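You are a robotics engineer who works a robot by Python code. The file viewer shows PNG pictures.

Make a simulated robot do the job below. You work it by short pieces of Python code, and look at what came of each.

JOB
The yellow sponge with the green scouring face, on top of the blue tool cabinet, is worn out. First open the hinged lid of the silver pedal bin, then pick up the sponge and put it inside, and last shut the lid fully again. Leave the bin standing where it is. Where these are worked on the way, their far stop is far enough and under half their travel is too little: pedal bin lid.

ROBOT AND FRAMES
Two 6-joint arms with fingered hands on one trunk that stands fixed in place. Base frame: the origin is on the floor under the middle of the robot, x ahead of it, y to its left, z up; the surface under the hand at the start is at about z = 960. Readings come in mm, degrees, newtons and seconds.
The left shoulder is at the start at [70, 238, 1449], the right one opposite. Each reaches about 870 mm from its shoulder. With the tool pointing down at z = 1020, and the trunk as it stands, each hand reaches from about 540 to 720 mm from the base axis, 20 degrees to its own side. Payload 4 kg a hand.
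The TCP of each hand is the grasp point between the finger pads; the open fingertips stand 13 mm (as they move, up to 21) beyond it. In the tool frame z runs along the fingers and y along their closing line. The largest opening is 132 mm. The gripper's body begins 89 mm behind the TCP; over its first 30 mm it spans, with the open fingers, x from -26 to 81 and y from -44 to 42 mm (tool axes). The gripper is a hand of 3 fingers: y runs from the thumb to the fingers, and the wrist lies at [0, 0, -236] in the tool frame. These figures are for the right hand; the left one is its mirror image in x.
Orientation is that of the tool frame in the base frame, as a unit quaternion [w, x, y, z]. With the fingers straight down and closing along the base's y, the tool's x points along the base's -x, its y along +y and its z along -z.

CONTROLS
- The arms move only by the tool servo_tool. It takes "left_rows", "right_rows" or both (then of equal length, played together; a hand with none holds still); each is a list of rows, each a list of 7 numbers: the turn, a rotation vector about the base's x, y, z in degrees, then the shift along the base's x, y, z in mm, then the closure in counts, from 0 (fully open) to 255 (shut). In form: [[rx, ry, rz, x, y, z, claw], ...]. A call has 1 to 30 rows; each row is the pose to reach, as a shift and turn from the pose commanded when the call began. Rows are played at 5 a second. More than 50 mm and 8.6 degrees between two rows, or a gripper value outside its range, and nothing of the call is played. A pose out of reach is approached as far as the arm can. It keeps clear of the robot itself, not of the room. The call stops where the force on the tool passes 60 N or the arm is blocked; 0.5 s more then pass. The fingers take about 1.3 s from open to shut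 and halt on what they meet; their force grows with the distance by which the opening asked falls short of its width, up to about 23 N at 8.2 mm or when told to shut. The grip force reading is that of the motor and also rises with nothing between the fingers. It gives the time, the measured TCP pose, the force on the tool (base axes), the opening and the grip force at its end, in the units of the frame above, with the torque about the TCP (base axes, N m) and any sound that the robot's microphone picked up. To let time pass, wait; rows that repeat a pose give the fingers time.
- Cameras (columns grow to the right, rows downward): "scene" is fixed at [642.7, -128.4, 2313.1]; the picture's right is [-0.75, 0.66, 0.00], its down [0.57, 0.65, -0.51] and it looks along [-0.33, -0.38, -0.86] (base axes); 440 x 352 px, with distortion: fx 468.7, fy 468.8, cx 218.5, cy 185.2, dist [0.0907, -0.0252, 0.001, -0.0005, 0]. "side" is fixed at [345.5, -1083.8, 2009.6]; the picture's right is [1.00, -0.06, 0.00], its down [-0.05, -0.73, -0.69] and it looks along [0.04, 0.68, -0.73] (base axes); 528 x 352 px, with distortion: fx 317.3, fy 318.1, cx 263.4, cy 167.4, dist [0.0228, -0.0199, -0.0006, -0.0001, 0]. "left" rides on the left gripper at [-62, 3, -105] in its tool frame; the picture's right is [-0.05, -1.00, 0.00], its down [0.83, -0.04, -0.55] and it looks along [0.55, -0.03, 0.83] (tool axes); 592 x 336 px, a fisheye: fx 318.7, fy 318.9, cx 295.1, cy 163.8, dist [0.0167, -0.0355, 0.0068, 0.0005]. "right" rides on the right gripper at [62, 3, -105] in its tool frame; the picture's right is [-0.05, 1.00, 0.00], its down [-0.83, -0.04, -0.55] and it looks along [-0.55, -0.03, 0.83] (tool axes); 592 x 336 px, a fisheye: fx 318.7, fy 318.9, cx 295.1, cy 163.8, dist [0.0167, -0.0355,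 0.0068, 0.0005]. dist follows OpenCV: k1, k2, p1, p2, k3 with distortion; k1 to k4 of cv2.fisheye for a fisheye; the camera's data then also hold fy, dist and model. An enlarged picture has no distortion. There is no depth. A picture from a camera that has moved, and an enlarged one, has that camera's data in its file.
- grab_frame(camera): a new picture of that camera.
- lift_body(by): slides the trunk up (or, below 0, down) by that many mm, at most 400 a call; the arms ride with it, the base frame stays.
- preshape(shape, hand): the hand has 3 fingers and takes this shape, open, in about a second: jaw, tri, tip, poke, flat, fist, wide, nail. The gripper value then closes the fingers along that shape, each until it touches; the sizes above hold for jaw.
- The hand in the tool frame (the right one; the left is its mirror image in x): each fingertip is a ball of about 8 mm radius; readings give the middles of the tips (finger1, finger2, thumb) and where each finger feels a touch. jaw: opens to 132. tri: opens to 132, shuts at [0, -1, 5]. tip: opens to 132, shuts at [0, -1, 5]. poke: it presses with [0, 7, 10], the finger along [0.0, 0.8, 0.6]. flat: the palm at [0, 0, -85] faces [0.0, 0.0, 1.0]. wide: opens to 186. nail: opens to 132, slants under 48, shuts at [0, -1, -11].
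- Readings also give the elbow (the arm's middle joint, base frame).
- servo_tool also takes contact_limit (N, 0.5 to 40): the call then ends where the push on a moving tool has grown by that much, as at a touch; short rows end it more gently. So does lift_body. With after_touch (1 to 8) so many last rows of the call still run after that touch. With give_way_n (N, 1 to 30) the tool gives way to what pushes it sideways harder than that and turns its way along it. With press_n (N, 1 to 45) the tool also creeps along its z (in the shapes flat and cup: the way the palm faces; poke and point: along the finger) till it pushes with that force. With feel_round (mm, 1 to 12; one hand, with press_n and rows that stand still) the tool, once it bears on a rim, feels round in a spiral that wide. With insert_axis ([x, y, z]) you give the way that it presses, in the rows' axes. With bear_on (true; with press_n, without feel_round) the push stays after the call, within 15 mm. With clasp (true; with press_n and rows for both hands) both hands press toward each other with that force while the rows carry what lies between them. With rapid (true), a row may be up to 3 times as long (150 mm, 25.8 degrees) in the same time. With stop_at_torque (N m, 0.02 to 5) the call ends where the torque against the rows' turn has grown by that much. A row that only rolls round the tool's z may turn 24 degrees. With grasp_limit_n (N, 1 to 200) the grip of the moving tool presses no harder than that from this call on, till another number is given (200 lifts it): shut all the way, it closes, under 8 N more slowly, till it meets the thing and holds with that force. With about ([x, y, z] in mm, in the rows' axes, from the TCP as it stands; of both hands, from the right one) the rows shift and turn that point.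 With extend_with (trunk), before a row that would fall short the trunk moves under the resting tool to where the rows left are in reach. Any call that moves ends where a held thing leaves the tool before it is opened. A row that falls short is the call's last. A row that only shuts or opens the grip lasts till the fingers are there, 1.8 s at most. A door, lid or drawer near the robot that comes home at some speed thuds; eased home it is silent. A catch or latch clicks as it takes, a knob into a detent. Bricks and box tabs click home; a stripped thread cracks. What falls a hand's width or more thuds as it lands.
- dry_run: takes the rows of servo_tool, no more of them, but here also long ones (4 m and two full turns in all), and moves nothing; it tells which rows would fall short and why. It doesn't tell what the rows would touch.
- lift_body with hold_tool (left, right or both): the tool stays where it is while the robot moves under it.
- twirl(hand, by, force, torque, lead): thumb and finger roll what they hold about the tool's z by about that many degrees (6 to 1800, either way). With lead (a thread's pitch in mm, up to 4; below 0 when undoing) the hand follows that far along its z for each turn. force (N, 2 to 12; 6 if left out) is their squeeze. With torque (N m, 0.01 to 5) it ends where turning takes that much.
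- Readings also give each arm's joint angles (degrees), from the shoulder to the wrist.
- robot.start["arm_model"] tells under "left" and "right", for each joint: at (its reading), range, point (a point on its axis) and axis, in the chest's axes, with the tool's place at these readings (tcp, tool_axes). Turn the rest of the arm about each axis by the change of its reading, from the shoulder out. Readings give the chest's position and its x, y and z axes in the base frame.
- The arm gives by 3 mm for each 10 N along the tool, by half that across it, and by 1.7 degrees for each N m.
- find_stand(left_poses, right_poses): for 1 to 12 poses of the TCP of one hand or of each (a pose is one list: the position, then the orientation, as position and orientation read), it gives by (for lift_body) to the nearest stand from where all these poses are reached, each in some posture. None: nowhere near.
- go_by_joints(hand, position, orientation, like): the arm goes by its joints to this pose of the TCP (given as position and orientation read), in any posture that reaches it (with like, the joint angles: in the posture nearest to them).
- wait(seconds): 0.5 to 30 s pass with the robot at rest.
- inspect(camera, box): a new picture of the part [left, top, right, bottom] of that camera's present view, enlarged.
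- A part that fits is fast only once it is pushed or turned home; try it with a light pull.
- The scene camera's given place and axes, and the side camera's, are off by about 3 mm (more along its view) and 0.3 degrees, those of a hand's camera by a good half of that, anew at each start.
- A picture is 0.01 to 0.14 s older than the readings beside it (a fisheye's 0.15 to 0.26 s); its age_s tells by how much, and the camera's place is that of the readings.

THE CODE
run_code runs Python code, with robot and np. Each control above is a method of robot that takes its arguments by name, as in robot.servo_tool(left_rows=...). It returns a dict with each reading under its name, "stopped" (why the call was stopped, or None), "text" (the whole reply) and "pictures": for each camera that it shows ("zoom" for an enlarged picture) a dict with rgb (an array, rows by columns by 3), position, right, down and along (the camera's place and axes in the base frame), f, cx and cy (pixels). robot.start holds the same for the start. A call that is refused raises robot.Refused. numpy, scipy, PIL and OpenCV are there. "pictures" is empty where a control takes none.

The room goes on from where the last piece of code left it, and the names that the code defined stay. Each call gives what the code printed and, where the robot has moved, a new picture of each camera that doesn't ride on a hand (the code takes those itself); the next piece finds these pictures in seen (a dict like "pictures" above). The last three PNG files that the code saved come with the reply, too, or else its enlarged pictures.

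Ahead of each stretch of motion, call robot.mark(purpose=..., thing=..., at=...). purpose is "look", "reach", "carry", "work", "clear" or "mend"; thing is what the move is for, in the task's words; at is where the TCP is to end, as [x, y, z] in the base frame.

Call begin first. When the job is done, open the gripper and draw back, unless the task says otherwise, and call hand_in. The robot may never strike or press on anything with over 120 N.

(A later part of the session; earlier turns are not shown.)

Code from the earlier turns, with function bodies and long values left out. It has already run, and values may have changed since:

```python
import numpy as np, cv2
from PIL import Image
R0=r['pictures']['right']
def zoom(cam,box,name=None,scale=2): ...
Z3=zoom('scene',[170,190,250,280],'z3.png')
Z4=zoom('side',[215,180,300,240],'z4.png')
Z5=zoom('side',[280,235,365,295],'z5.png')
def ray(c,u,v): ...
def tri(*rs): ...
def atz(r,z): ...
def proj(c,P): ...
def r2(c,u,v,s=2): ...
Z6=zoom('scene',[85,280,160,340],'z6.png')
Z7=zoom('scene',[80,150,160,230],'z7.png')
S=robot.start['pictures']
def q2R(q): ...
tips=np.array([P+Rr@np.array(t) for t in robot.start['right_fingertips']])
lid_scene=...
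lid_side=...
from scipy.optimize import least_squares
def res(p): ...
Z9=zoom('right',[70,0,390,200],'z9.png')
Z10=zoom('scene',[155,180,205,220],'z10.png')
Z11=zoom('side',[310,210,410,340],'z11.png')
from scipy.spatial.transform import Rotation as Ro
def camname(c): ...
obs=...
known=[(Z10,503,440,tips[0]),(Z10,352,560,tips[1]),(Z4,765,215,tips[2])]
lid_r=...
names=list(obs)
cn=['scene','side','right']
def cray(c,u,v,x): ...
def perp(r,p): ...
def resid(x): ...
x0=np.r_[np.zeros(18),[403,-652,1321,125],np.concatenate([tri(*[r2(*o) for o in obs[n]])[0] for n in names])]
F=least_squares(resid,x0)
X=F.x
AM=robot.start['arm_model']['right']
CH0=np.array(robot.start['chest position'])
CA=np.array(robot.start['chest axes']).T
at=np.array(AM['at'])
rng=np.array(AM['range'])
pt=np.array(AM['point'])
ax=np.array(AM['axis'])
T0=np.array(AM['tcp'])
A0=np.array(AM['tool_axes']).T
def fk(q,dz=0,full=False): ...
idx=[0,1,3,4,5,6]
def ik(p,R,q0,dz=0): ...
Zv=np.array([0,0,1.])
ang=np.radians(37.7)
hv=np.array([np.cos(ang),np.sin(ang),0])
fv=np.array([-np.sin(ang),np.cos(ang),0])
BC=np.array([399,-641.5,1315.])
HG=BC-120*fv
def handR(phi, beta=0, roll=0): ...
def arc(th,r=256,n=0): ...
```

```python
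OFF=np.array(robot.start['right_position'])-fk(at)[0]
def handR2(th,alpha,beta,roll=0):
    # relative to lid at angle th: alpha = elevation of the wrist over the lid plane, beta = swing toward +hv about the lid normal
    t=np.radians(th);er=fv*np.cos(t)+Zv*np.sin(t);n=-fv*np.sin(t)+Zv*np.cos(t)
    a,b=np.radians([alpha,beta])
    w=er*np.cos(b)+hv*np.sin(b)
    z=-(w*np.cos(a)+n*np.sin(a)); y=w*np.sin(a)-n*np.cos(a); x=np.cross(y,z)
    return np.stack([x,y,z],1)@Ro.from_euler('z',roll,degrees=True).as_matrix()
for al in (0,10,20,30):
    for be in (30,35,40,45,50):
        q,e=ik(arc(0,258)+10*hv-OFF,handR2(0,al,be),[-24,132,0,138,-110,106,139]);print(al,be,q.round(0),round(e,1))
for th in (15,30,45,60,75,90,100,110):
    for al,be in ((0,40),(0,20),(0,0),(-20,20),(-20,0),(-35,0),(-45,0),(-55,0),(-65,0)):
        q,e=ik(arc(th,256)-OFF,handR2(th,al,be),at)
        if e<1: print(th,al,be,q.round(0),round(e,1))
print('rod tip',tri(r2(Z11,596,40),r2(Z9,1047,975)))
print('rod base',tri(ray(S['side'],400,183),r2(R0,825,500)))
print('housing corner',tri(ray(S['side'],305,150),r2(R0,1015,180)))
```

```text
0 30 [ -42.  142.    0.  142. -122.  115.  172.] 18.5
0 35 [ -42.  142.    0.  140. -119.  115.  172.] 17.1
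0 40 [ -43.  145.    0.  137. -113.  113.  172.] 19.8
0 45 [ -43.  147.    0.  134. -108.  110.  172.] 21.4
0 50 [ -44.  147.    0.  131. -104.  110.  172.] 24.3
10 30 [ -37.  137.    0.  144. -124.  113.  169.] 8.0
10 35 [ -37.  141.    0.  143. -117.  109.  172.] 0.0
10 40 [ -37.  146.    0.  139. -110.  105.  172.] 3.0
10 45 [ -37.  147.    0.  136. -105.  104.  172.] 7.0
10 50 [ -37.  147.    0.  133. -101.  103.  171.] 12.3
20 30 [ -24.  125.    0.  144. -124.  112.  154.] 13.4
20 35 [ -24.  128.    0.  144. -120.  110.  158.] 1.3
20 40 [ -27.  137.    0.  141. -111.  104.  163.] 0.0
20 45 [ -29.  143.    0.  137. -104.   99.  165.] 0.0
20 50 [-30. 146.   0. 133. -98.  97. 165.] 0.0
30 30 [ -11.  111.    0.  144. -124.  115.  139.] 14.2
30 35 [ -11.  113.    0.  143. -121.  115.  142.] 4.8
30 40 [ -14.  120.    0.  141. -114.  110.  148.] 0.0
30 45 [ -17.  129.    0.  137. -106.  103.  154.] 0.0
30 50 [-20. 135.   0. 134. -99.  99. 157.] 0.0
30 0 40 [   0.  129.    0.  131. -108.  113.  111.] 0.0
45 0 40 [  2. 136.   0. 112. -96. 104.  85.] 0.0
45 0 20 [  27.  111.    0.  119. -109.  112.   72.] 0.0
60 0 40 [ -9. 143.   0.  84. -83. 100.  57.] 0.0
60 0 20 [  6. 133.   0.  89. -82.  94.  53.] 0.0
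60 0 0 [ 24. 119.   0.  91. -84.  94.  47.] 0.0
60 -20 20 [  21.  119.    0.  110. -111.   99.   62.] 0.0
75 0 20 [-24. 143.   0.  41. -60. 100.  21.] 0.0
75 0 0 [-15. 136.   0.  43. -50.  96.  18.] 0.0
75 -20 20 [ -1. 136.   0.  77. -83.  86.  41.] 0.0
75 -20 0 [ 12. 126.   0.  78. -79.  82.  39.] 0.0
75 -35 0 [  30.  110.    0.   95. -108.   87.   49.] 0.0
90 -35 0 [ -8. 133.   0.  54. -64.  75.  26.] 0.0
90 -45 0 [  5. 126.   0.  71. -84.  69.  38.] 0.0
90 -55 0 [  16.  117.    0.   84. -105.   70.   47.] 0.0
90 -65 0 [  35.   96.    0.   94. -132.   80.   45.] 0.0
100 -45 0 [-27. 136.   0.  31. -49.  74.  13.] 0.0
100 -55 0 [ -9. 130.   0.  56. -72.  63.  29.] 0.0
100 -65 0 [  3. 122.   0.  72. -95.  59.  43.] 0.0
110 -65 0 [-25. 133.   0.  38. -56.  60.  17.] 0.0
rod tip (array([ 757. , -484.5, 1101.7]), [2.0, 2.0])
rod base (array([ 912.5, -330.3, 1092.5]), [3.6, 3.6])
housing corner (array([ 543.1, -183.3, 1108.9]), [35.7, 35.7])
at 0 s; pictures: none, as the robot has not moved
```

```python
from scipy.spatial.transform import Slerp
from scipy.interpolate import CubicSpline, PchipInterpolator
state=dict(robot.start)
def cur():
    return np.array(state['right_position'],float),q2R(state['right_orientation'])
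def g2c(g): return float(np.clip(255*(1-g/132),0,255))
def torows(poses,base=None):
    p0,R0_=base if base is not None else cur()
    return [[*np.degrees(Ro.from_matrix(R@R0_.T).as_rotvec()).round(3).tolist(),*(np.array(p)-p0).round(2).tolist(),int(round(c))] for p,R,c in poses]
def steps(poses,base=None):
    p0,R0_=base if base is not None else cur();o=[]
    for p,R,c in poses:
        o.append((round(float(np.linalg.norm(p-p0)),1),round(float(np.degrees(Ro.from_matrix(R@R0_.T).magnitude())),1)));p0,R0_=p,R
    return o
def show(r,keys=('stopped','clock','right_position','right_orientation','right_force','right_torque','right_finger_gap','right_grip_force','right_fingertips','right_joint angles','right_elbow','chest position')):
    print(r['text'] if False else '\n'.join(l for l in r['text'].split('\n') if not l.startswith('left_') and not l.startswith('chest axes')))
def go(poses,base=None,**kw):
    global state
    r=robot.servo_tool(right_rows=torows(poses,base),**kw); state=r; show(r); return r
def tipsW(p,R,g):
    d=g/2+8
    return [p+R@np.array(t) for t in ([12,d,5],[-12,d,5],[0,-d-1,4])]
def lidco(P,th=0):
    t=np.radians(th);er=fv*np.cos(t)+Zv*np.sin(t);n=-fv*np.sin(t)+Zv*np.cos(t)
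    d=np.array(P)-HG; return np.array([d@er,d@hv,d@n]).round(1)
def lidpt(th,r,h,n): return arc(th,r,n)+h*hv
qg=[-24,132,0,138,-110,106,139]
for al,be in ((20,42),(25,42),(25,45),(30,45),(25,50)):
    R=handR2(0,al,be)
    g=34
    f2=lidpt(0,120+133,12,-21)
    p=f2-R@np.array([-12,g/2+8,5])
    print(al,be,p.round(1),[lidco(t) for t in tipsW(p,R,g)])
    for nm,d in (('grasp',0*fv),('back z',-40*R[:,2]),('back f',28*fv),('back w',40*(fv+hv)/2**.5),('up',28*fv+50*Zv)):
        q,e=ik(p+d-OFF,R,qg);print('   ',nm,q.round(0),round(e,1))
```

```text
20 42 [ 314.9 -531.9 1319.2] [array([269.1,  -5.8, -21. ]), array([253.,  12., -21.]), array([248.8,  -8. ,  27.3])]
    grasp [ -25.  132.    0.  141. -112.  108.  160.] 0.0
    back z [ -23.  147.    0.  144. -102.   96.  165.] 13.3
    back f [ -27.  143.    0.  144. -104.  101.  169.] 2.7
    back w [ -25.  147.    0.  143. -103.   95.  167.] 16.4
    up [ -15.  143.    0.  144. -100.  103.  158.] 5.6
25 42 [ 314.7 -534.  1318.8] [array([269.1,  -5.8, -21. ]), array([253.,  12., -21.]), array([245.7, -10.7,  25.6])]
    grasp [ -18.  122.    0.  141. -115.  113.  152.] 0.0
    back z [-19. 147.   0. 142. -98.  93. 161.] 3.3
    back f [ -20.  134.    0.  144. -106.  104.  161.] 3.6
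    back w [ -22.  147.    0.  142. -100.   92.  164.] 7.2
    up [  -8.  133.    0.  144. -102.  108.  152.] 4.1
25 45 [ 314.5 -533.4 1318.8] [array([270.,  -5., -21.]), array([253.,  12., -21.]), array([246.9, -11.1,  25.6])]
    grasp [ -20.  128.    0.  139. -109.  108.  156.] 0.0
    back z [-19. 147.   0. 140. -96.  93. 161.] 7.2
    back f [ -21.  137.    0.  143. -103.  102.  163.] 0.0
    back w [-23. 147.   0. 141. -98.  92. 164.] 10.6
    up [ -9. 136.   0. 143. -99. 106. 154.] 0.0
30 45 [ 314.2 -535.5 1318.2] [array([270.,  -5., -21.]), array([253.,  12., -21.]), array([244.1, -13.9,  23.7])]
    grasp [ -13.  117.    0.  138. -113.  114.  148.] 0.0
    back z [-16. 144.   0. 139. -95.  93. 156.] 0.0
    back f [ -14.  125.    0.  143. -106.  109.  156.] 0.0
    back w [-20. 147.   0. 140. -95.  89. 161.] 0.7
    up [  -3.  127.    0.  142. -101.  111.  148.] 0.0
25 50 [ 314.2 -532.3 1318.8] [array([271.4,  -3.4, -21. ]), array([253.,  12., -21.]), array([248.9, -11.5,  25.6])]
    grasp [ -23.  135.    0.  135. -102.  103.  160.] 0.0
    back z [-20. 147.   0. 137. -93.  93. 160.] 13.1
    back f [-23. 142.   0. 139. -96.  98. 165.] 0.0
    back w [-23. 147.   0. 138. -94.  92. 163.] 15.7
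    up [-12. 142.   0. 140. -93. 102. 156.] 0.0
at 0 s; pictures: none, as the robot has not moved
```

```python
def margin(q): return min(np.min(q[idx]-rng[idx,0]),np.min(rng[idx,1]-q[idx]))
for dz in (40,0,-150):
  for al,be in ((20,45),(25,45),(25,48),(30,48),(30,55),(35,50)):
    R=handR2(0,al,be);g=34
    p=lidpt(0,253,12,-21)-R@np.array([-12,g/2+8,5])
    out=[]
    for nm,d in (('grasp',0*fv),('back f',25*fv),('up',25*fv+50*Zv)):
        q,e=ik(p+d-OFF,R,qg,dz);out.append((q.round(0).astype(int).tolist(),round(margin(q)),round(e)))
    print(dz,al,be,out)
R=handR2(0,25,47);p=lidpt(0,253,12,-21)-R@np.array([-12,25,5])
print(robot.dry_run(right_rows=torows([(p+25*fv+50*Zv,R,189),(p+25*fv,R,189),(p,R,189)]))['text'])
```

```text
40 20 45 [([-36, 140, 0, 137, -108, 100, 170], 2, 0), ([-35, 144, 0, 140, -104, 97, 172], 0, 8), ([-25, 144, 0, 143, -101, 100, 167], 1, 0)]
40 25 45 [([-30, 132, 0, 137, -111, 102, 164], 7, 0), ([-31, 139, 0, 141, -106, 98, 170], 2, 0), ([-18, 135, 0, 143, -103, 104, 161], 1, 0)]
40 25 48 [([-31, 136, 0, 135, -106, 99, 165], 7, 0), ([-32, 142, 0, 139, -101, 95, 171], 1, 0), ([-20, 139, 0, 141, -99, 101, 162], 3, 0)]
40 30 48 [([-24, 126, 0, 136, -109, 103, 159], 8, 0), ([-25, 132, 0, 140, -104, 100, 165], 4, 0), ([-14, 129, 0, 141, -101, 106, 156], 3, 0)]
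40 30 55 [([-28, 134, 0, 131, -99, 97, 163], 9, 0), ([-28, 139, 0, 135, -95, 95, 167], 5, 0), ([-17, 137, 0, 136, -92, 100, 160], 8, 0)]
40 35 50 [([-18, 117, 0, 134, -110, 107, 153], 8, 0), ([-19, 122, 0, 139, -106, 105, 159], 5, 0), ([-8, 121, 0, 139, -101, 111, 152], 4, 0)]
0 20 45 [([-26, 137, 0, 138, -107, 105, 163], 6, 0), ([-27, 145, 0, 142, -101, 100, 169], 2, 0), ([-15, 143, 0, 143, -98, 103, 159], 1, 0)]
0 25 45 [([-20, 128, 0, 139, -109, 108, 156], 5, 0), ([-21, 136, 0, 143, -104, 103, 162], 1, 0), ([-9, 135, 0, 143, -100, 107, 153], 1, 0)]
0 25 48 [([-22, 133, 0, 136, -105, 104, 158], 8, 0), ([-22, 139, 0, 140, -99, 100, 164], 4, 0), ([-11, 139, 0, 141, -96, 104, 155], 3, 0)]
0 30 48 [([-15, 123, 0, 136, -107, 109, 152], 6, 0), ([-16, 129, 0, 141, -102, 105, 158], 3, 0), ([-5, 131, 0, 140, -97, 108, 150], 4, 0)]
0 30 55 [([-20, 133, 0, 132, -97, 102, 157], 12, 0), ([-19, 137, 0, 136, -93, 99, 161], 8, 0), ([-10, 138, 0, 135, -89, 103, 153], 9, 0)]
0 35 50 [([-9, 116, 0, 135, -107, 112, 147], 3, 0), ([-10, 120, 0, 139, -102, 110, 153], 5, 0), ([-1, 124, 0, 138, -96, 111, 146], 4, 0)]
-150 20 45 [([2, 142, 0, 136, -97, 108, 136], 5, 0), ([4, 147, 0, 139, -92, 105, 139], 0, 3), ([12, 147, 0, 136, -93, 107, 128], 0, 12)]
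-150 25 45 [([6, 139, 0, 134, -96, 108, 132], 7, 0), ([7, 145, 0, 137, -90, 104, 135], 2, 0), ([14, 147, 0, 133, -89, 105, 125], 0, 8)]
-150 25 48 [([4, 141, 0, 132, -93, 107, 134], 6, 0), ([5, 147, 0, 136, -88, 104, 136], 0, 0), ([12, 147, 0, 132, -88, 106, 126], 0, 11)]
-150 30 48 [([7, 138, 0, 130, -92, 108, 130], 7, 0), ([9, 143, 0, 134, -86, 105, 133], 4, 0), ([14, 147, 0, 129, -84, 105, 123], 0, 6)]
-150 30 55 [([2, 143, 0, 125, -86, 107, 134], 4, 0), ([4, 147, 0, 129, -81, 105, 136], 0, 0), ([10, 147, 0, 125, -82, 108, 127], 0, 12)]
-150 35 50 [([9, 136, 0, 127, -89, 108, 128], 7, 0), ([10, 140, 0, 131, -84, 106, 131], 7, 0), ([14, 147, 0, 125, -80, 104, 122], 0, 1)]
every row is in reach
right fingertips at the last pose, as now bent (base frame): [[304.0, -504.0, 1250.0], [328.0, -508.0, 1250.0], [306.0, -567.0, 1385.0]]
at 0 s; pictures: scene, side
```

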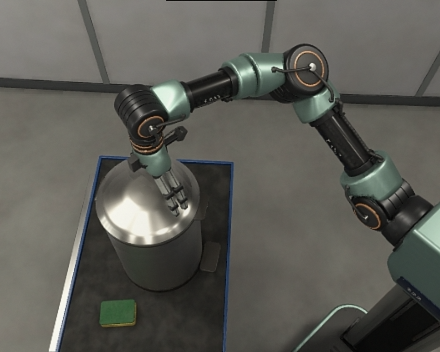

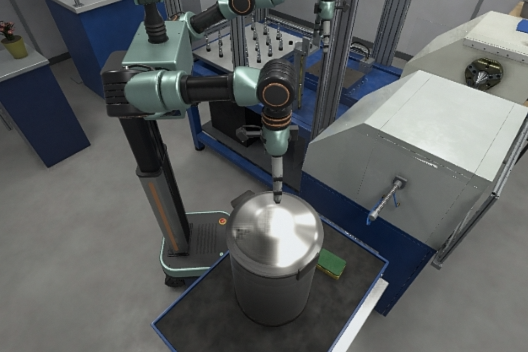

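```python
def ease(n):
    t=np.arange(1,n+1)/n; return 0.5*t+0.5*(3*t**2-2*t**3)
def bez(P,t):
    P=[np.array(p,float) for p in P]
    while len(P)>1: P=[(1-t)*a+t*b for a,b in zip(P[:-1],P[1:])]
    return P[0]
def slerp(Ra,Rb,t): return Ro.from_rotvec(Ro.from_matrix(Rb@Ra.T).as_rotvec()*t).as_matrix()@Ra
RG=handR2(0,25,48);G=34
PG=lidpt(0,253,12,-21)-RG@np.array([-12,G/2+8,5])
pre=PG+26*fv
p0,Rs=cur()
path=[]
for t in ease(13):
    path.append((bez([p0,p0+[-60,45,-15],pre+[0,0,65],pre],t),slerp(Rs,RG,min(1,t*1.05)),g2c(132+(G-132)*min(1,t*1.5))))
print(steps(path))
q=at
for p,R,c in path:
    q,e=ik(p-OFF,R,q);g=132*(1-c/255)
    print(p.round(0),q.round(0),round(e,1),[lidco(t).round(0).tolist() for t in tipsW(p,R,g)])
print(robot.dry_run(right_rows=torows(path))['text'])
```

```text
[(10.6, 3.2), (13.8, 4.3), (16.1, 5.1), (17.8, 5.8), (18.8, 6.3), (19.4, 6.5), (19.4, 6.6), (18.9, 6.5), (17.9, 6.3), (16.4, 5.8), (14.5, 5.1), (12.0, 4.2), (9.1, 0.0)]
[ 394. -572. 1460.] [  4. 125.   0.  83. -59.  98.  84.] 0.0 [[241.0, 73.0, 136.0], [226.0, 92.0, 136.0], [122.0, -5.0, 145.0]]
[ 384. -564. 1456.] [  9. 123.   0.  90. -64. 100.  90.] 0.0 [[249.0, 66.0, 127.0], [234.0, 85.0, 127.0], [138.0, -7.0, 145.0]]
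[ 371. -556. 1449.] [ 13. 121.   0.  97. -70. 102.  96.] 0.0 [[257.0, 58.0, 117.0], [242.0, 77.0, 116.0], [158.0, -8.0, 144.0]]
[ 358. -547. 1441.] [ 17. 118.   0. 105. -76. 105. 103.] 0.0 [[266.0, 49.0, 104.0], [250.0, 67.0, 104.0], [178.0, -9.0, 139.0]]
[ 346. -539. 1430.] [ 19. 115.   0. 113. -82. 109. 109.] 0.0 [[273.0, 39.0, 91.0], [257.0, 57.0, 90.0], [199.0, -10.0, 131.0]]
[ 334. -531. 1417.] [ 20. 112.   0. 121. -88. 113. 116.] 0.0 [[280.0, 28.0, 77.0], [263.0, 46.0, 76.0], [219.0, -10.0, 120.0]]
[ 323. -525. 1402.] [ 17. 112.   0. 127. -92. 115. 123.] 1.4 [[284.0, 18.0, 62.0], [268.0, 36.0, 62.0], [237.0, -10.0, 104.0]]
[ 314. -520. 1386.] [ 12. 114.   0. 133. -96. 115. 130.] 1.8 [[288.0, 9.0, 49.0], [271.0, 26.0, 48.0], [252.0, -9.0, 87.0]]
[ 307. -517. 1370.] [  5. 116.   0. 137. -99. 114. 138.] 0.0 [[292.0, 4.0, 32.0], [275.0, 21.0, 32.0], [261.0, -10.0, 72.0]]
[ 303. -514. 1354.] [ -4. 124.   0. 140. -99. 109. 147.] 0.0 [[295.0, 0.0, 16.0], [278.0, 17.0, 15.0], [267.0, -11.0, 58.0]]
[ 300. -513. 1340.] [-13. 132.   0. 141. -99. 105. 155.] 0.0 [[297.0, -2.0, 1.0], [279.0, 14.0, 0.0], [271.0, -12.0, 46.0]]
[ 299. -512. 1328.] [-20. 139.   0. 141. -99. 101. 162.] 0.0 [[297.0, -4.0, -12.0], [279.0, 12.0, -12.0], [274.0, -11.0, 35.0]]
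[ 298. -512. 1319.] [-22. 140.   0. 141. -99. 100. 164.] 0.0 [[297.0, -4.0, -21.0], [279.0, 12.0, -21.0], [274.0, -11.0, 26.0]]
every row is in reach
right fingertips at the last pose, as now bent (base frame): [[289.0, -483.0, 1250.0], [312.0, -487.0, 1250.0], [290.0, -546.0, 1385.0]]
at 0 s; pictures: scene, side
```

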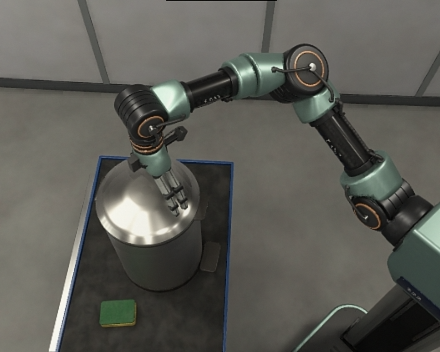

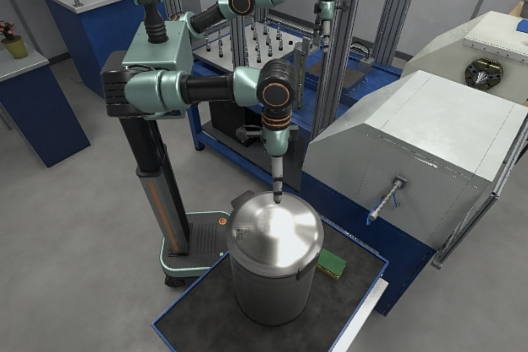

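```python
pre=PG+29*fv
path=[]
for t in ease(13):
    path.append((bez([p0,p0+[-55,45,-20],pre+[0,3,60],pre],t),slerp(Rs,RG,min(1,t*1.15)),g2c(132+(G-132)*min(1,t*1.5))))
print(steps(path))
q=at;mm=[]
for p,R,c in path:
    q,e=ik(p-OFF,R,q);mm.append((round(margin(q)),round(e,1)))
print(mm)
d=robot.dry_run(right_rows=torows(path))['text'];print(d)
if 'every row is in reach' in d:
    robot.mark(purpose='reach',thing='tab of the pedal bin lid',at=PG.round(0).tolist())
    go(path)
    R1=robot.grab_frame(camera='right')['pictures']['right']
    Image.fromarray(R1['rgb']).resize((1184,672),Image.LANCZOS).save('r1.png')
    Za=zoom('right',[200,40,400,240],'za.png')
    Zb=zoom('scene',[170,170,250,250],'zb.png')
```

```text
[(10.4, 3.5), (13.6, 4.7), (16.3, 5.6), (18.2, 6.3), (19.5, 6.8), (20.0, 7.2), (19.9, 7.3), (19.1, 7.2), (17.7, 6.8), (15.9, 6.3), (13.8, 4.0), (11.3, 0.0), (8.5, 0.0)]
[(17, np.float64(0.0)), (16, np.float64(0.0)), (14, np.float64(0.0)), (11, np.float64(0.0)), (8, np.float64(0.0)), (5, np.float64(0.0)), (3, np.float64(0.0)), (4, np.float64(0.0)), (6, np.float64(0.0)), (4, np.float64(0.0)), (3, np.float64(0.0)), (3, np.float64(0.0)), (3, np.float64(0.0))]
every row is in reach
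right fingertips at the last pose, as now bent (base frame): [[287.0, -480.0, 1250.0], [311.0, -485.0, 1250.0], [288.0, -544.0, 1385.0]]
clock: 3.7
right_position: [293.2, -509.1, 1320.3]
right_orientation: [-0.049, 0.074, 0.841, -0.533]
right_force: [-1.0, 0.6, 0.3]
right_torque: [-0.02, 0.03, 0.0]
right_finger_gap: 34.0
right_grip_force: 0.1
right_shape: jaw
right_fingertips: [[11.8, 24.9, 4.8], [-11.8, 26.0, 5.0], [-0.5, -26.1, 4.8]]
right_joint angles: [-21.7, 139.7, 0.0, 141.7, -98.7, 100.1, 164.6]
right_elbow: [188.2, -446.2, 1664.2]
right joints allow a turn about the tool's z of: [0.0, -330.0]
trunk travel left (down, up): [-894.0, 46.0]
chest position: [4.1, -1.0, 1448.1]
za.png 865.5 280.1 370.2 (592, 592, 3)
zb.png 2059.0 257.1 66.7 (351, 440, 3)
at 4 s; pictures: scene, side, r1.png, za.png, zb.png
```

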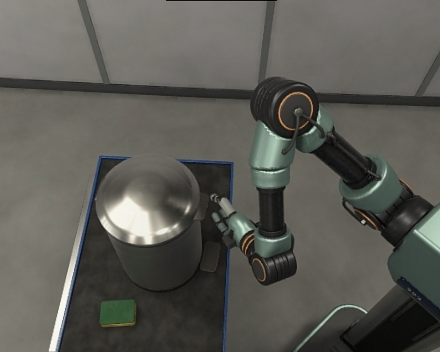

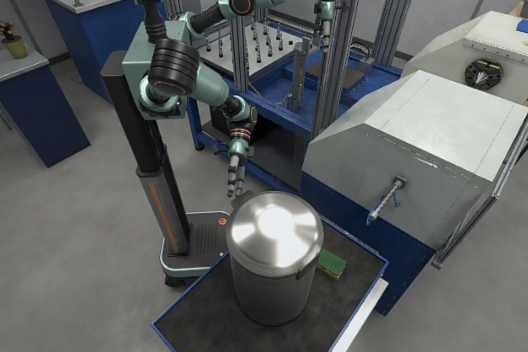

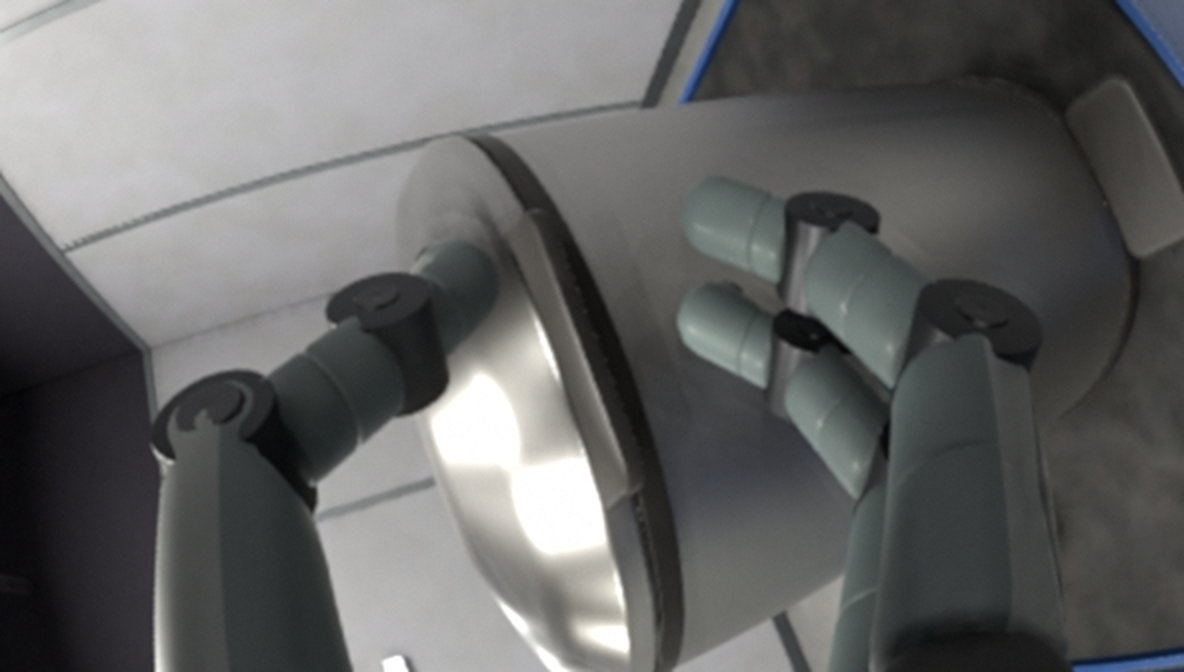

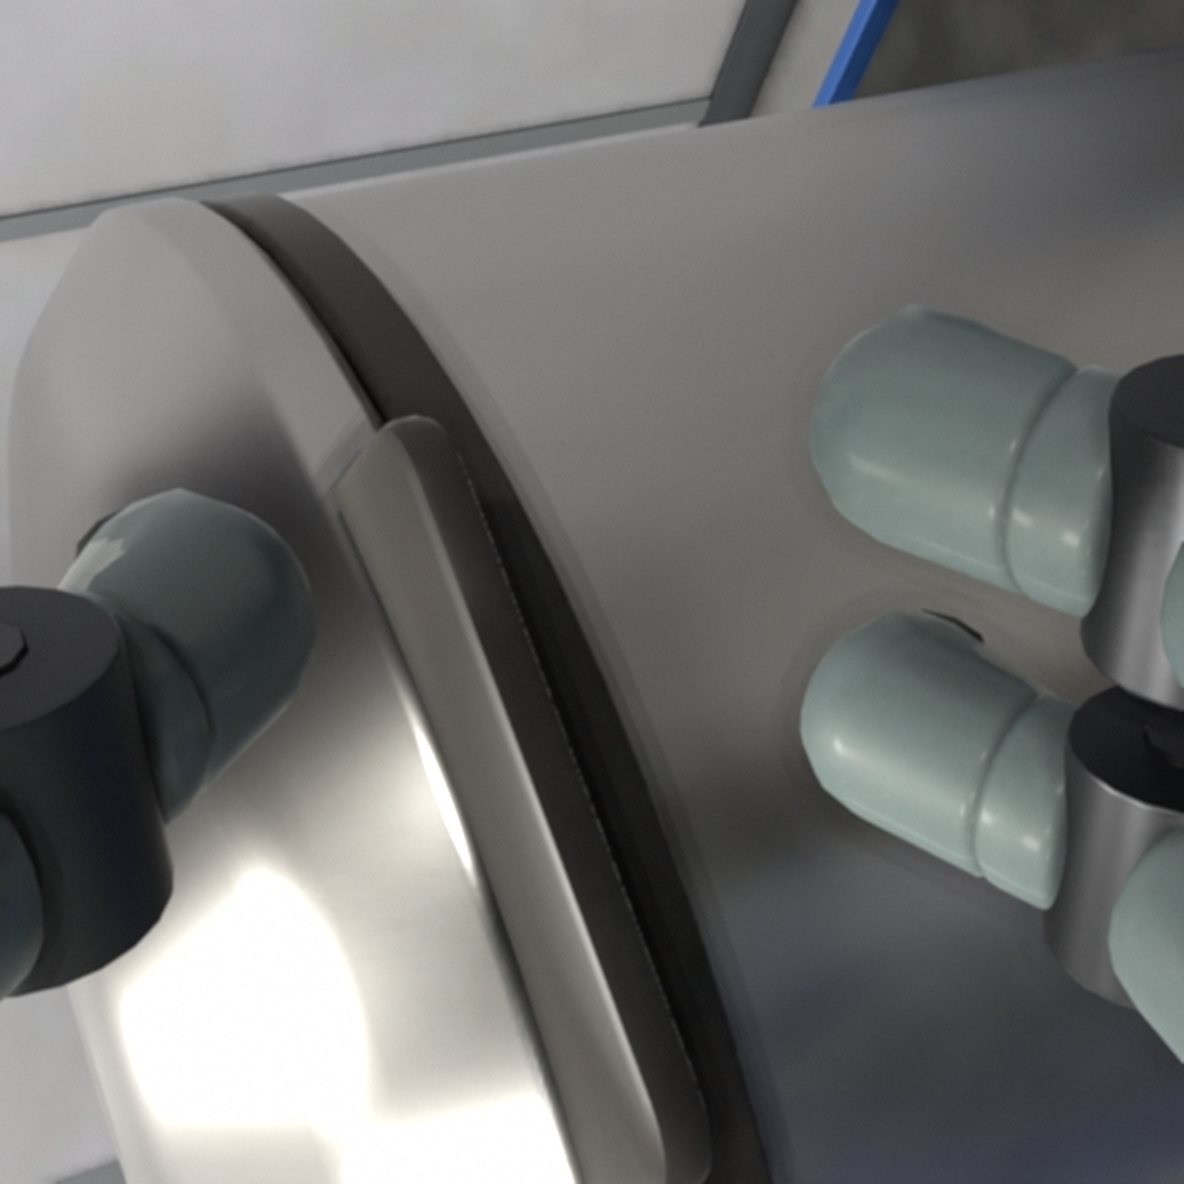

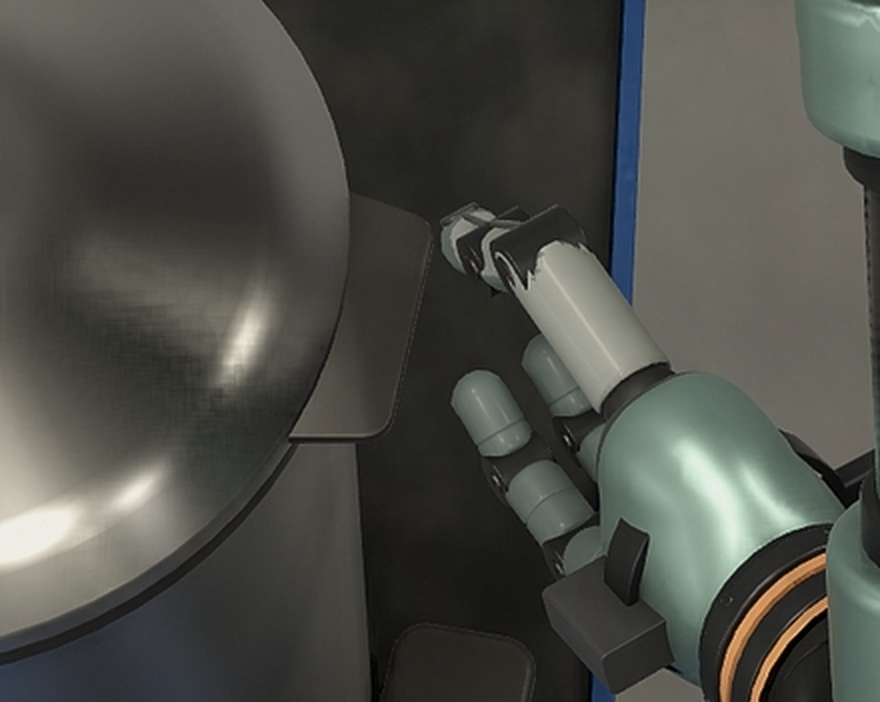

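```python
def corr(c):
    c=dict(c);p=c['position']
    n='scene' if abs(p[2]-2313.1)<1 else 'side' if abs(p[2]-2009.6)<1 else None
    if n:
        i=cn.index(n);Rm=Ro.from_rotvec(np.radians(X[6*i+3:6*i+6])).as_matrix()
        c['position']=c['position']+X[6*i:6*i+3]
        for k in ('right','down','along'): c[k]=Rm@c[k]
    return c
def overlay(c,lines,name,s=2,dots=()):
    im=np.array(Image.fromarray(c['rgb']).resize((c['rgb'].shape[1]*s,c['rgb'].shape[0]*s),Image.LANCZOS))
    cc=corr(c)
    for L,col in lines:
        uv=(proj(cc,np.array(L))+.5)*s-.5
        cv2.polylines(im,[np.round(uv).astype(np.int32).reshape(-1,1,2)],False,col,1,cv2.LINE_AA)
    for P,rad in dots:
        uv=(proj(cc,P)[0]+.5)*s-.5; rr=rad*c['f']*s/((P-cc['position'])@cc['along'])
        cv2.circle(im,tuple(np.round(uv).astype(int).tolist()),int(rr),(255,255,0),1,cv2.LINE_AA)
    Image.fromarray(im).save(name)
def lidlines(th,RL=123):
    circ=[lidpt(th,120+RL*np.cos(a),RL*np.sin(a),0) for a in np.linspace(0,2*np.pi,120)]
    tab=[lidpt(th,r,h,0) for r,h in ((238,-34),(265,-34),(265,34),(238,34))]
    return [(circ,(255,0,0)),(tab,(0,255,0))]
def realtips():
    p,R=cur();return [p+R@np.array(t) for t in state['right_fingertips']]
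print([lidco(t) for t in realtips()])
dots=[(t,8) for t in realtips()]
overlay(Za,lidlines(0),'oa.png',dots=dots);overlay(Zb,lidlines(0),'ob.png',dots=dots);overlay(R1,lidlines(0),'oc.png',dots=dots)
```

```text
[array([302.5,  -6.1, -19.2]), array([285.2,  10. , -20.4]), array([278.7, -13.8,  26.9])]
at 4 s; pictures: oa.png, ob.png, oc.png
```

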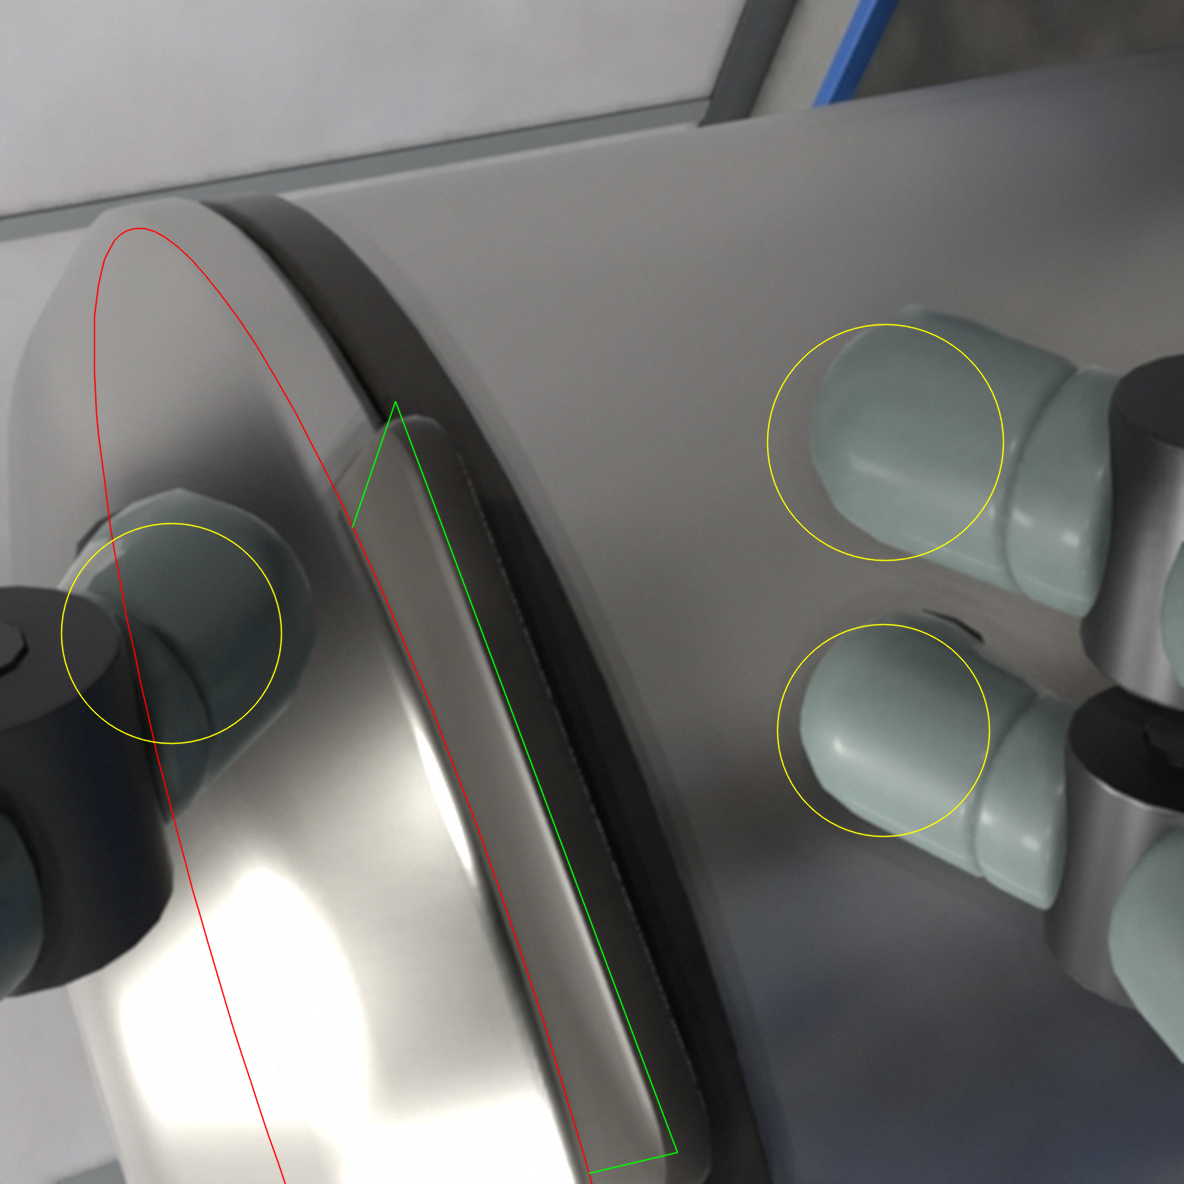

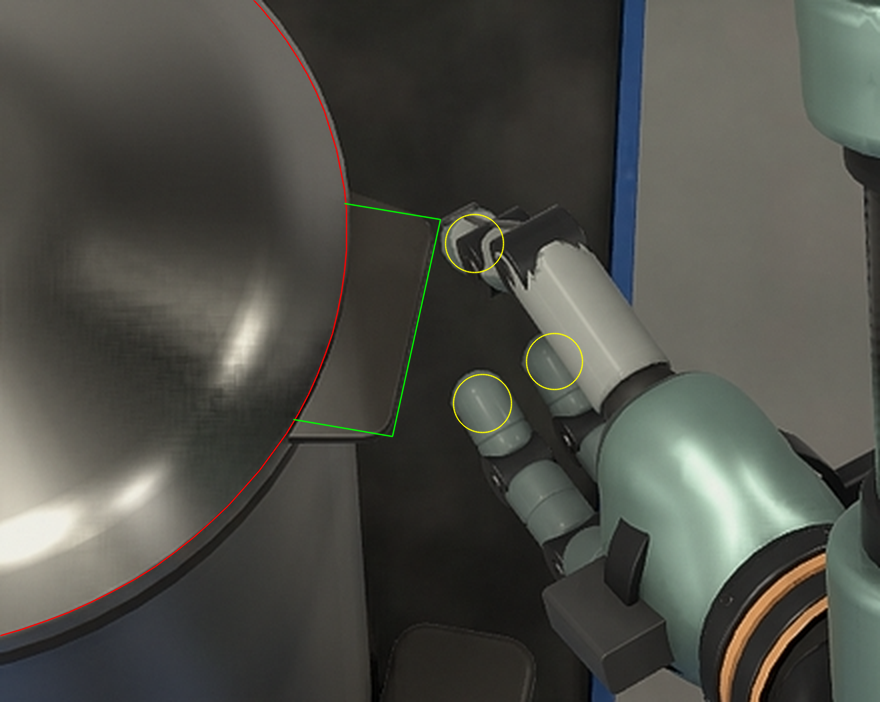

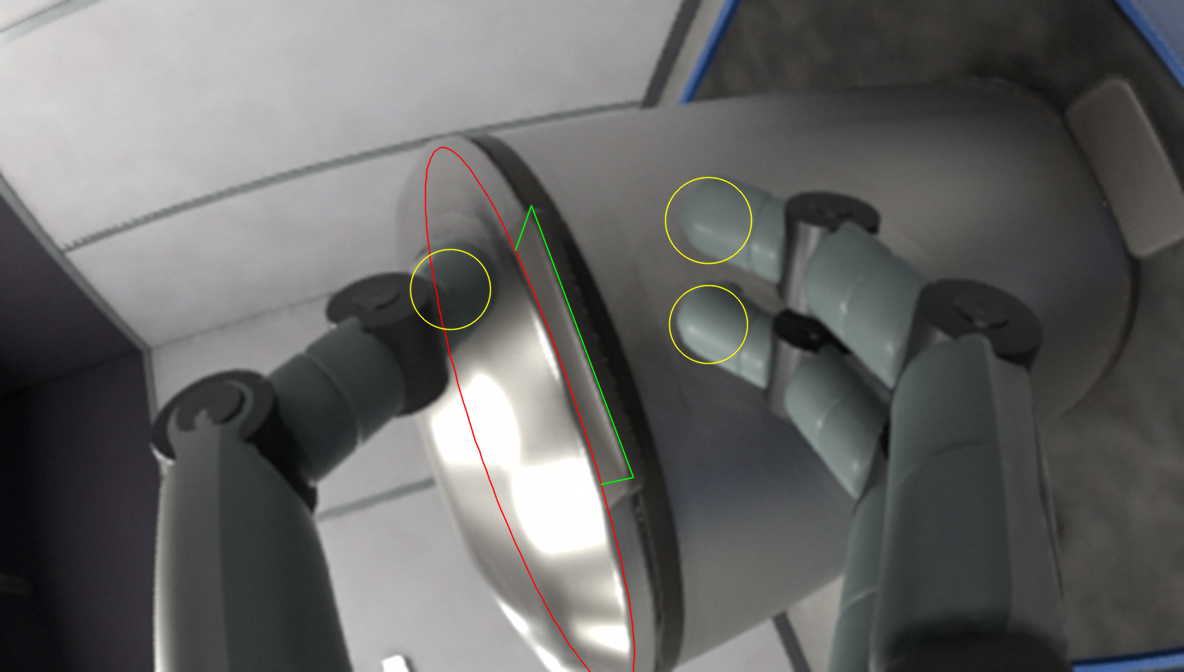

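```python
TH=[0,10,20,30,45,60,75,90,100,110]
fal=PchipInterpolator(TH,[25,20,10,1,-10,-20,-28,-38,-48,-62])
fbe=PchipInterpolator(TH,[48,47,45,41,31,18,6,0,0,0])
def pose_f2(th,r,n,g,h=12,al=None,be=None):
    R=handR2(th,fal(th) if al is None else al,fbe(th) if be is None else be)
    return (lidpt(th,r,h,n)-R@np.array([-12,g/2+8.5,5]),R,g2c(g))
q=np.array(state['right_joint angles'])
for th in range(0,111,5):
    p,R,c=pose_f2(th,np.interp(th,[0,20,45,90],[254.5,249,249,232]),-12,24)
    q,e=ik(p-OFF,R,q);print(th,q.round(0),round(margin(q)),round(e,1),[lidco(t,th).round(0).tolist() for t in tipsW(p,R,24)])
path=[pose_f2(0,275,-20,34),pose_f2(0,263,-19,34),pose_f2(0,255.5,-17,34),pose_f2(0,254.5,-12,34),pose_f2(2,254.5,-12,34),pose_f2(5,254,-12,34)]
print(steps(path))
d=robot.dry_run(right_rows=torows(path))['text'];print(d)
if 'every row is in reach' in d:
    robot.mark(purpose='work',thing='pedal bin lid: lift it open by its tab',at=pose_f2(90,232,-12,24)[0].round(0).tolist())
    go(path,contact_limit=7)
    print([lidco(t,5) for t in realtips()])
    R2=robot.grab_frame(camera='right')['pictures']['right']
    overlay(R2,lidlines(5),'oc.png')
```

```text
0 [ -21.  134.    0.  137. -103.  104.  158.] 7 0.0 [[272.0, -4.0, -12.0], [254.0, 12.0, -12.0], [252.0, -8.0, 26.0]]
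5 [ -16.  133.    0.  135. -101.  105.  150.] 9 0.0 [[271.0, -4.0, -12.0], [253.0, 12.0, -12.0], [252.0, -7.0, 27.0]]
10 [-12. 134.   0. 134. -99. 106. 141.] 9 0.0 [[269.0, -4.0, -12.0], [252.0, 12.0, -12.0], [252.0, -6.0, 27.0]]
15 [-10. 136.   0. 132. -98. 106. 134.] 9 0.0 [[268.0, -5.0, -12.0], [250.0, 12.0, -12.0], [252.0, -4.0, 28.0]]
20 [ -8. 137.   0. 131. -98. 107. 128.] 8 0.0 [[266.0, -5.0, -12.0], [249.0, 12.0, -12.0], [253.0, -1.0, 29.0]]
25 [  -5.  137.    0.  130. -100.  108.  120.] 7 0.0 [[265.0, -6.0, -12.0], [249.0, 12.0, -12.0], [255.0, 1.0, 29.0]]
30 [  -1.  135.    0.  129. -103.  108.  111.] 7 0.0 [[265.0, -6.0, -12.0], [249.0, 12.0, -12.0], [257.0, 3.0, 30.0]]
35 [   3.  133.    0.  127. -105.  108.  102.] 7 0.0 [[264.0, -7.0, -12.0], [249.0, 12.0, -12.0], [259.0, 4.0, 29.0]]
40 [   8.  130.    0.  125. -108.  108.   93.] 7 0.0 [[263.0, -8.0, -12.0], [249.0, 12.0, -12.0], [260.0, 5.0, 29.0]]
45 [  12.  127.    0.  122. -110.  106.   84.] 9 0.0 [[261.0, -8.0, -12.0], [249.0, 12.0, -12.0], [262.0, 6.0, 29.0]]
50 [  16.  124.    0.  118. -111.  104.   75.] 11 0.0 [[258.0, -9.0, -12.0], [247.0, 12.0, -12.0], [262.0, 6.0, 28.0]]
55 [  19.  121.    0.  114. -111.  101.   68.] 14 0.0 [[254.0, -10.0, -12.0], [245.0, 12.0, -12.0], [262.0, 6.0, 27.0]]
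60 [  21.  120.    0.  109. -109.   97.   62.] 18 0.0 [[251.0, -11.0, -12.0], [244.0, 12.0, -12.0], [261.0, 5.0, 27.0]]
65 [  21.  120.    0.  102. -105.   91.   56.] 24 0.0 [[247.0, -11.0, -12.0], [242.0, 12.0, -12.0], [261.0, 4.0, 26.0]]
70 [ 19. 122.   0.  95. -99.  86.  51.] 25 0.0 [[244.0, -12.0, -12.0], [240.0, 12.0, -12.0], [260.0, 3.0, 25.0]]
75 [ 15. 124.   0.  87. -93.  81.  46.] 23 0.0 [[240.0, -12.0, -12.0], [238.0, 12.0, -12.0], [259.0, 2.0, 24.0]]
80 [ 10. 126.   0.  79. -86.  77.  41.] 21 0.0 [[237.0, -12.0, -12.0], [236.0, 12.0, -12.0], [259.0, 1.0, 23.0]]
85 [  4. 128.   0.  70. -79.  74.  36.] 19 0.0 [[235.0, -12.0, -12.0], [234.0, 12.0, -12.0], [258.0, 0.0, 22.0]]
90 [ -3. 130.   0.  61. -71.  72.  30.] 17 0.0 [[232.0, -12.0, -12.0], [232.0, 12.0, -12.0], [258.0, -0.0, 20.0]]
95 [-11. 132.   0.  52. -65.  70.  25.] 15 0.0 [[232.0, -12.0, -12.0], [232.0, 12.0, -12.0], [261.0, 0.0, 18.0]]
100 [-18. 133.   0.  44. -59.  69.  20.] 14 0.0 [[232.0, -12.0, -12.0], [232.0, 12.0, -12.0], [264.0, -0.0, 15.0]]
105 [-23. 134.   0.  37. -54.  67.  16.] 13 0.0 [[232.0, -12.0, -12.0], [232.0, 12.0, -12.0], [266.0, -0.0, 11.0]]
110 [-27. 133.   0.  34. -52.  64.  15.] 14 0.0 [[232.0, -12.0, -12.0], [232.0, 12.0, -12.0], [269.0, -0.0, 7.0]]
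[(9.9, 0.3), (12.0, 0.0), (7.8, 0.0), (5.1, 0.0), (9.1, 1.7), (13.7, 2.3)]
every row is in reach
right fingertips at the last pose, as now bent (base frame): [[304.0, -524.0, 1326.0], [327.0, -528.0, 1324.0], [315.0, -548.0, 1371.0]]
clock: 6.9
right_position: [315.5, -532.9, 1348.5]
right_orientation: [-0.071, 0.055, 0.847, -0.523]
right_force: [1.1, 0.0, -1.1]
right_torque: [0.01, -0.02, 0.02]
right_finger_gap: 33.6
right_grip_force: 0.1
right_shape: jaw
right_fingertips: [[11.8, 24.9, 4.8], [-11.8, 26.0, 5.0], [-0.5, -26.1, 4.8]]
right_touch: [-, [-10.7, 18.4, 3.0], -]
right_joint angles: [-14.7, 132.4, 0.0, 135.5, -101.3, 106.1, 148.9]
right_elbow: [153.6, -474.5, 1652.2]
right joints allow a turn about the tool's z of: [20.0, -320.0]
trunk travel left (down, up): [-894.0, 46.0]
chest position: [4.2, -1.0, 1448.1]
[array([271.2,  -3.7, -13.8]), array([253.9,  12.4, -14.9]), array([248.7, -10.1,  33.1])]
at 7 s; pictures: scene, side, oc.png
```

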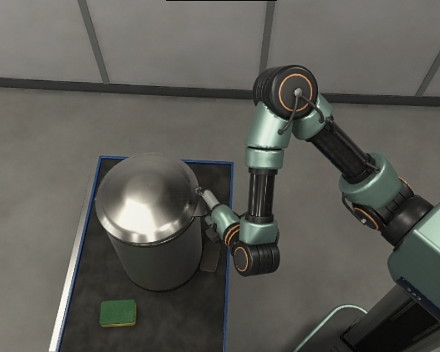

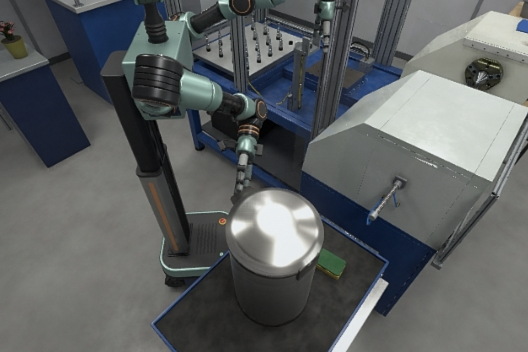

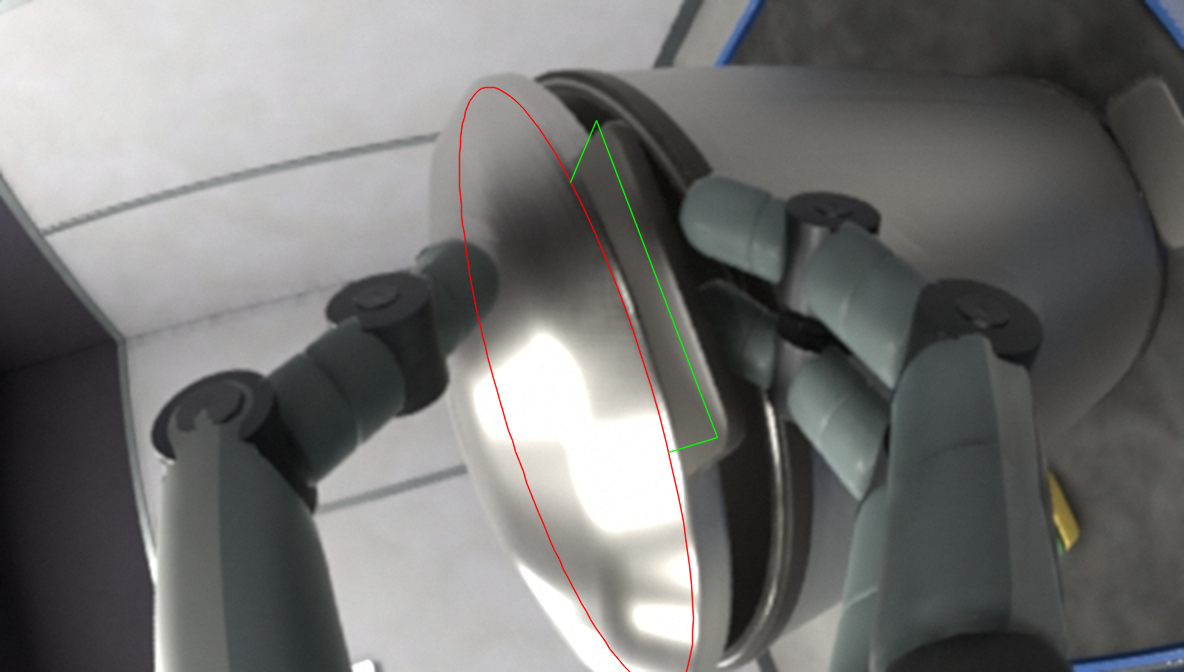

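```python
fr=lambda th: np.interp(th,[0,5,20,45,90,110],[254.5,254,249,248,230,226])
path=[]
for t in ease(13):
    th=5+50*t
    path.append(pose_f2(th,fr(th),-12,np.interp(th,[5,25],[34,24])))
print(steps(path))
d=robot.dry_run(right_rows=torows(path))['text'];print(d)
if 'every row is in reach' in d:
    go(path)
    print([lidco(t,55) for t in realtips()])
    R3=robot.grab_frame(camera='right')['pictures']['right']
    overlay(R3,lidlines(55),'oc.png')
    Zc=zoom('side',[215,150,345,300]);overlay(Zc,lidlines(55),'ob.png')
    Zd=zoom('scene',[60,110,230,270]);overlay(Zd,lidlines(55),'oa.png')
```

```text
[(12.6, 1.8), (13.5, 2.3), (16.1, 2.9), (18.0, 3.6), (19.3, 3.6), (20.7, 3.9), (21.5, 4.0), (21.2, 4.2), (20.2, 4.2), (18.7, 3.9), (16.5, 3.6), (13.7, 3.1), (10.4, 2.4)]
every row is in reach
right fingertips at the last pose, as now bent (base frame): [[368.0, -618.0, 1513.0], [389.0, -609.0, 1506.0], [402.0, -635.0, 1549.0]]
clock: 10.7
right_position: [389.7, -621.8, 1532.6]
right_orientation: [-0.043, -0.253, 0.845, -0.469]
right_force: [0.0, 0.8, 0.2]
right_torque: [0.02, -0.01, -0.01]
right_finger_gap: 24.3
right_grip_force: 0.0
right_shape: jaw
right_fingertips: [[12.0, 20.2, 5.1], [-11.9, 20.1, 5.1], [0.0, -20.8, 3.9]]
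right_touch: [-, [-12.8, 17.4, 11.9], -]
right_joint angles: [18.6, 121.9, 0.0, 113.4, -110.4, 99.8, 68.3]
right_elbow: [44.1, -510.0, 1617.9]
right joints allow a turn about the tool's z of: [100.0, -240.0]
trunk travel left (down, up): [-894.0, 46.0]
chest position: [3.7, -2.5, 1448.7]
[array([253.9, -10.4,  -8.8]), array([244.8,  11.7,  -8.6]), array([261.5,   5.5,  30.1])]
None 753.0 224.6 41.1 (354, 528, 3)
None 1030.6 379.7 164.8 (351, 440, 3)
at 11 s; pictures: scene, side, oc.png, ob.png, oa.png
```

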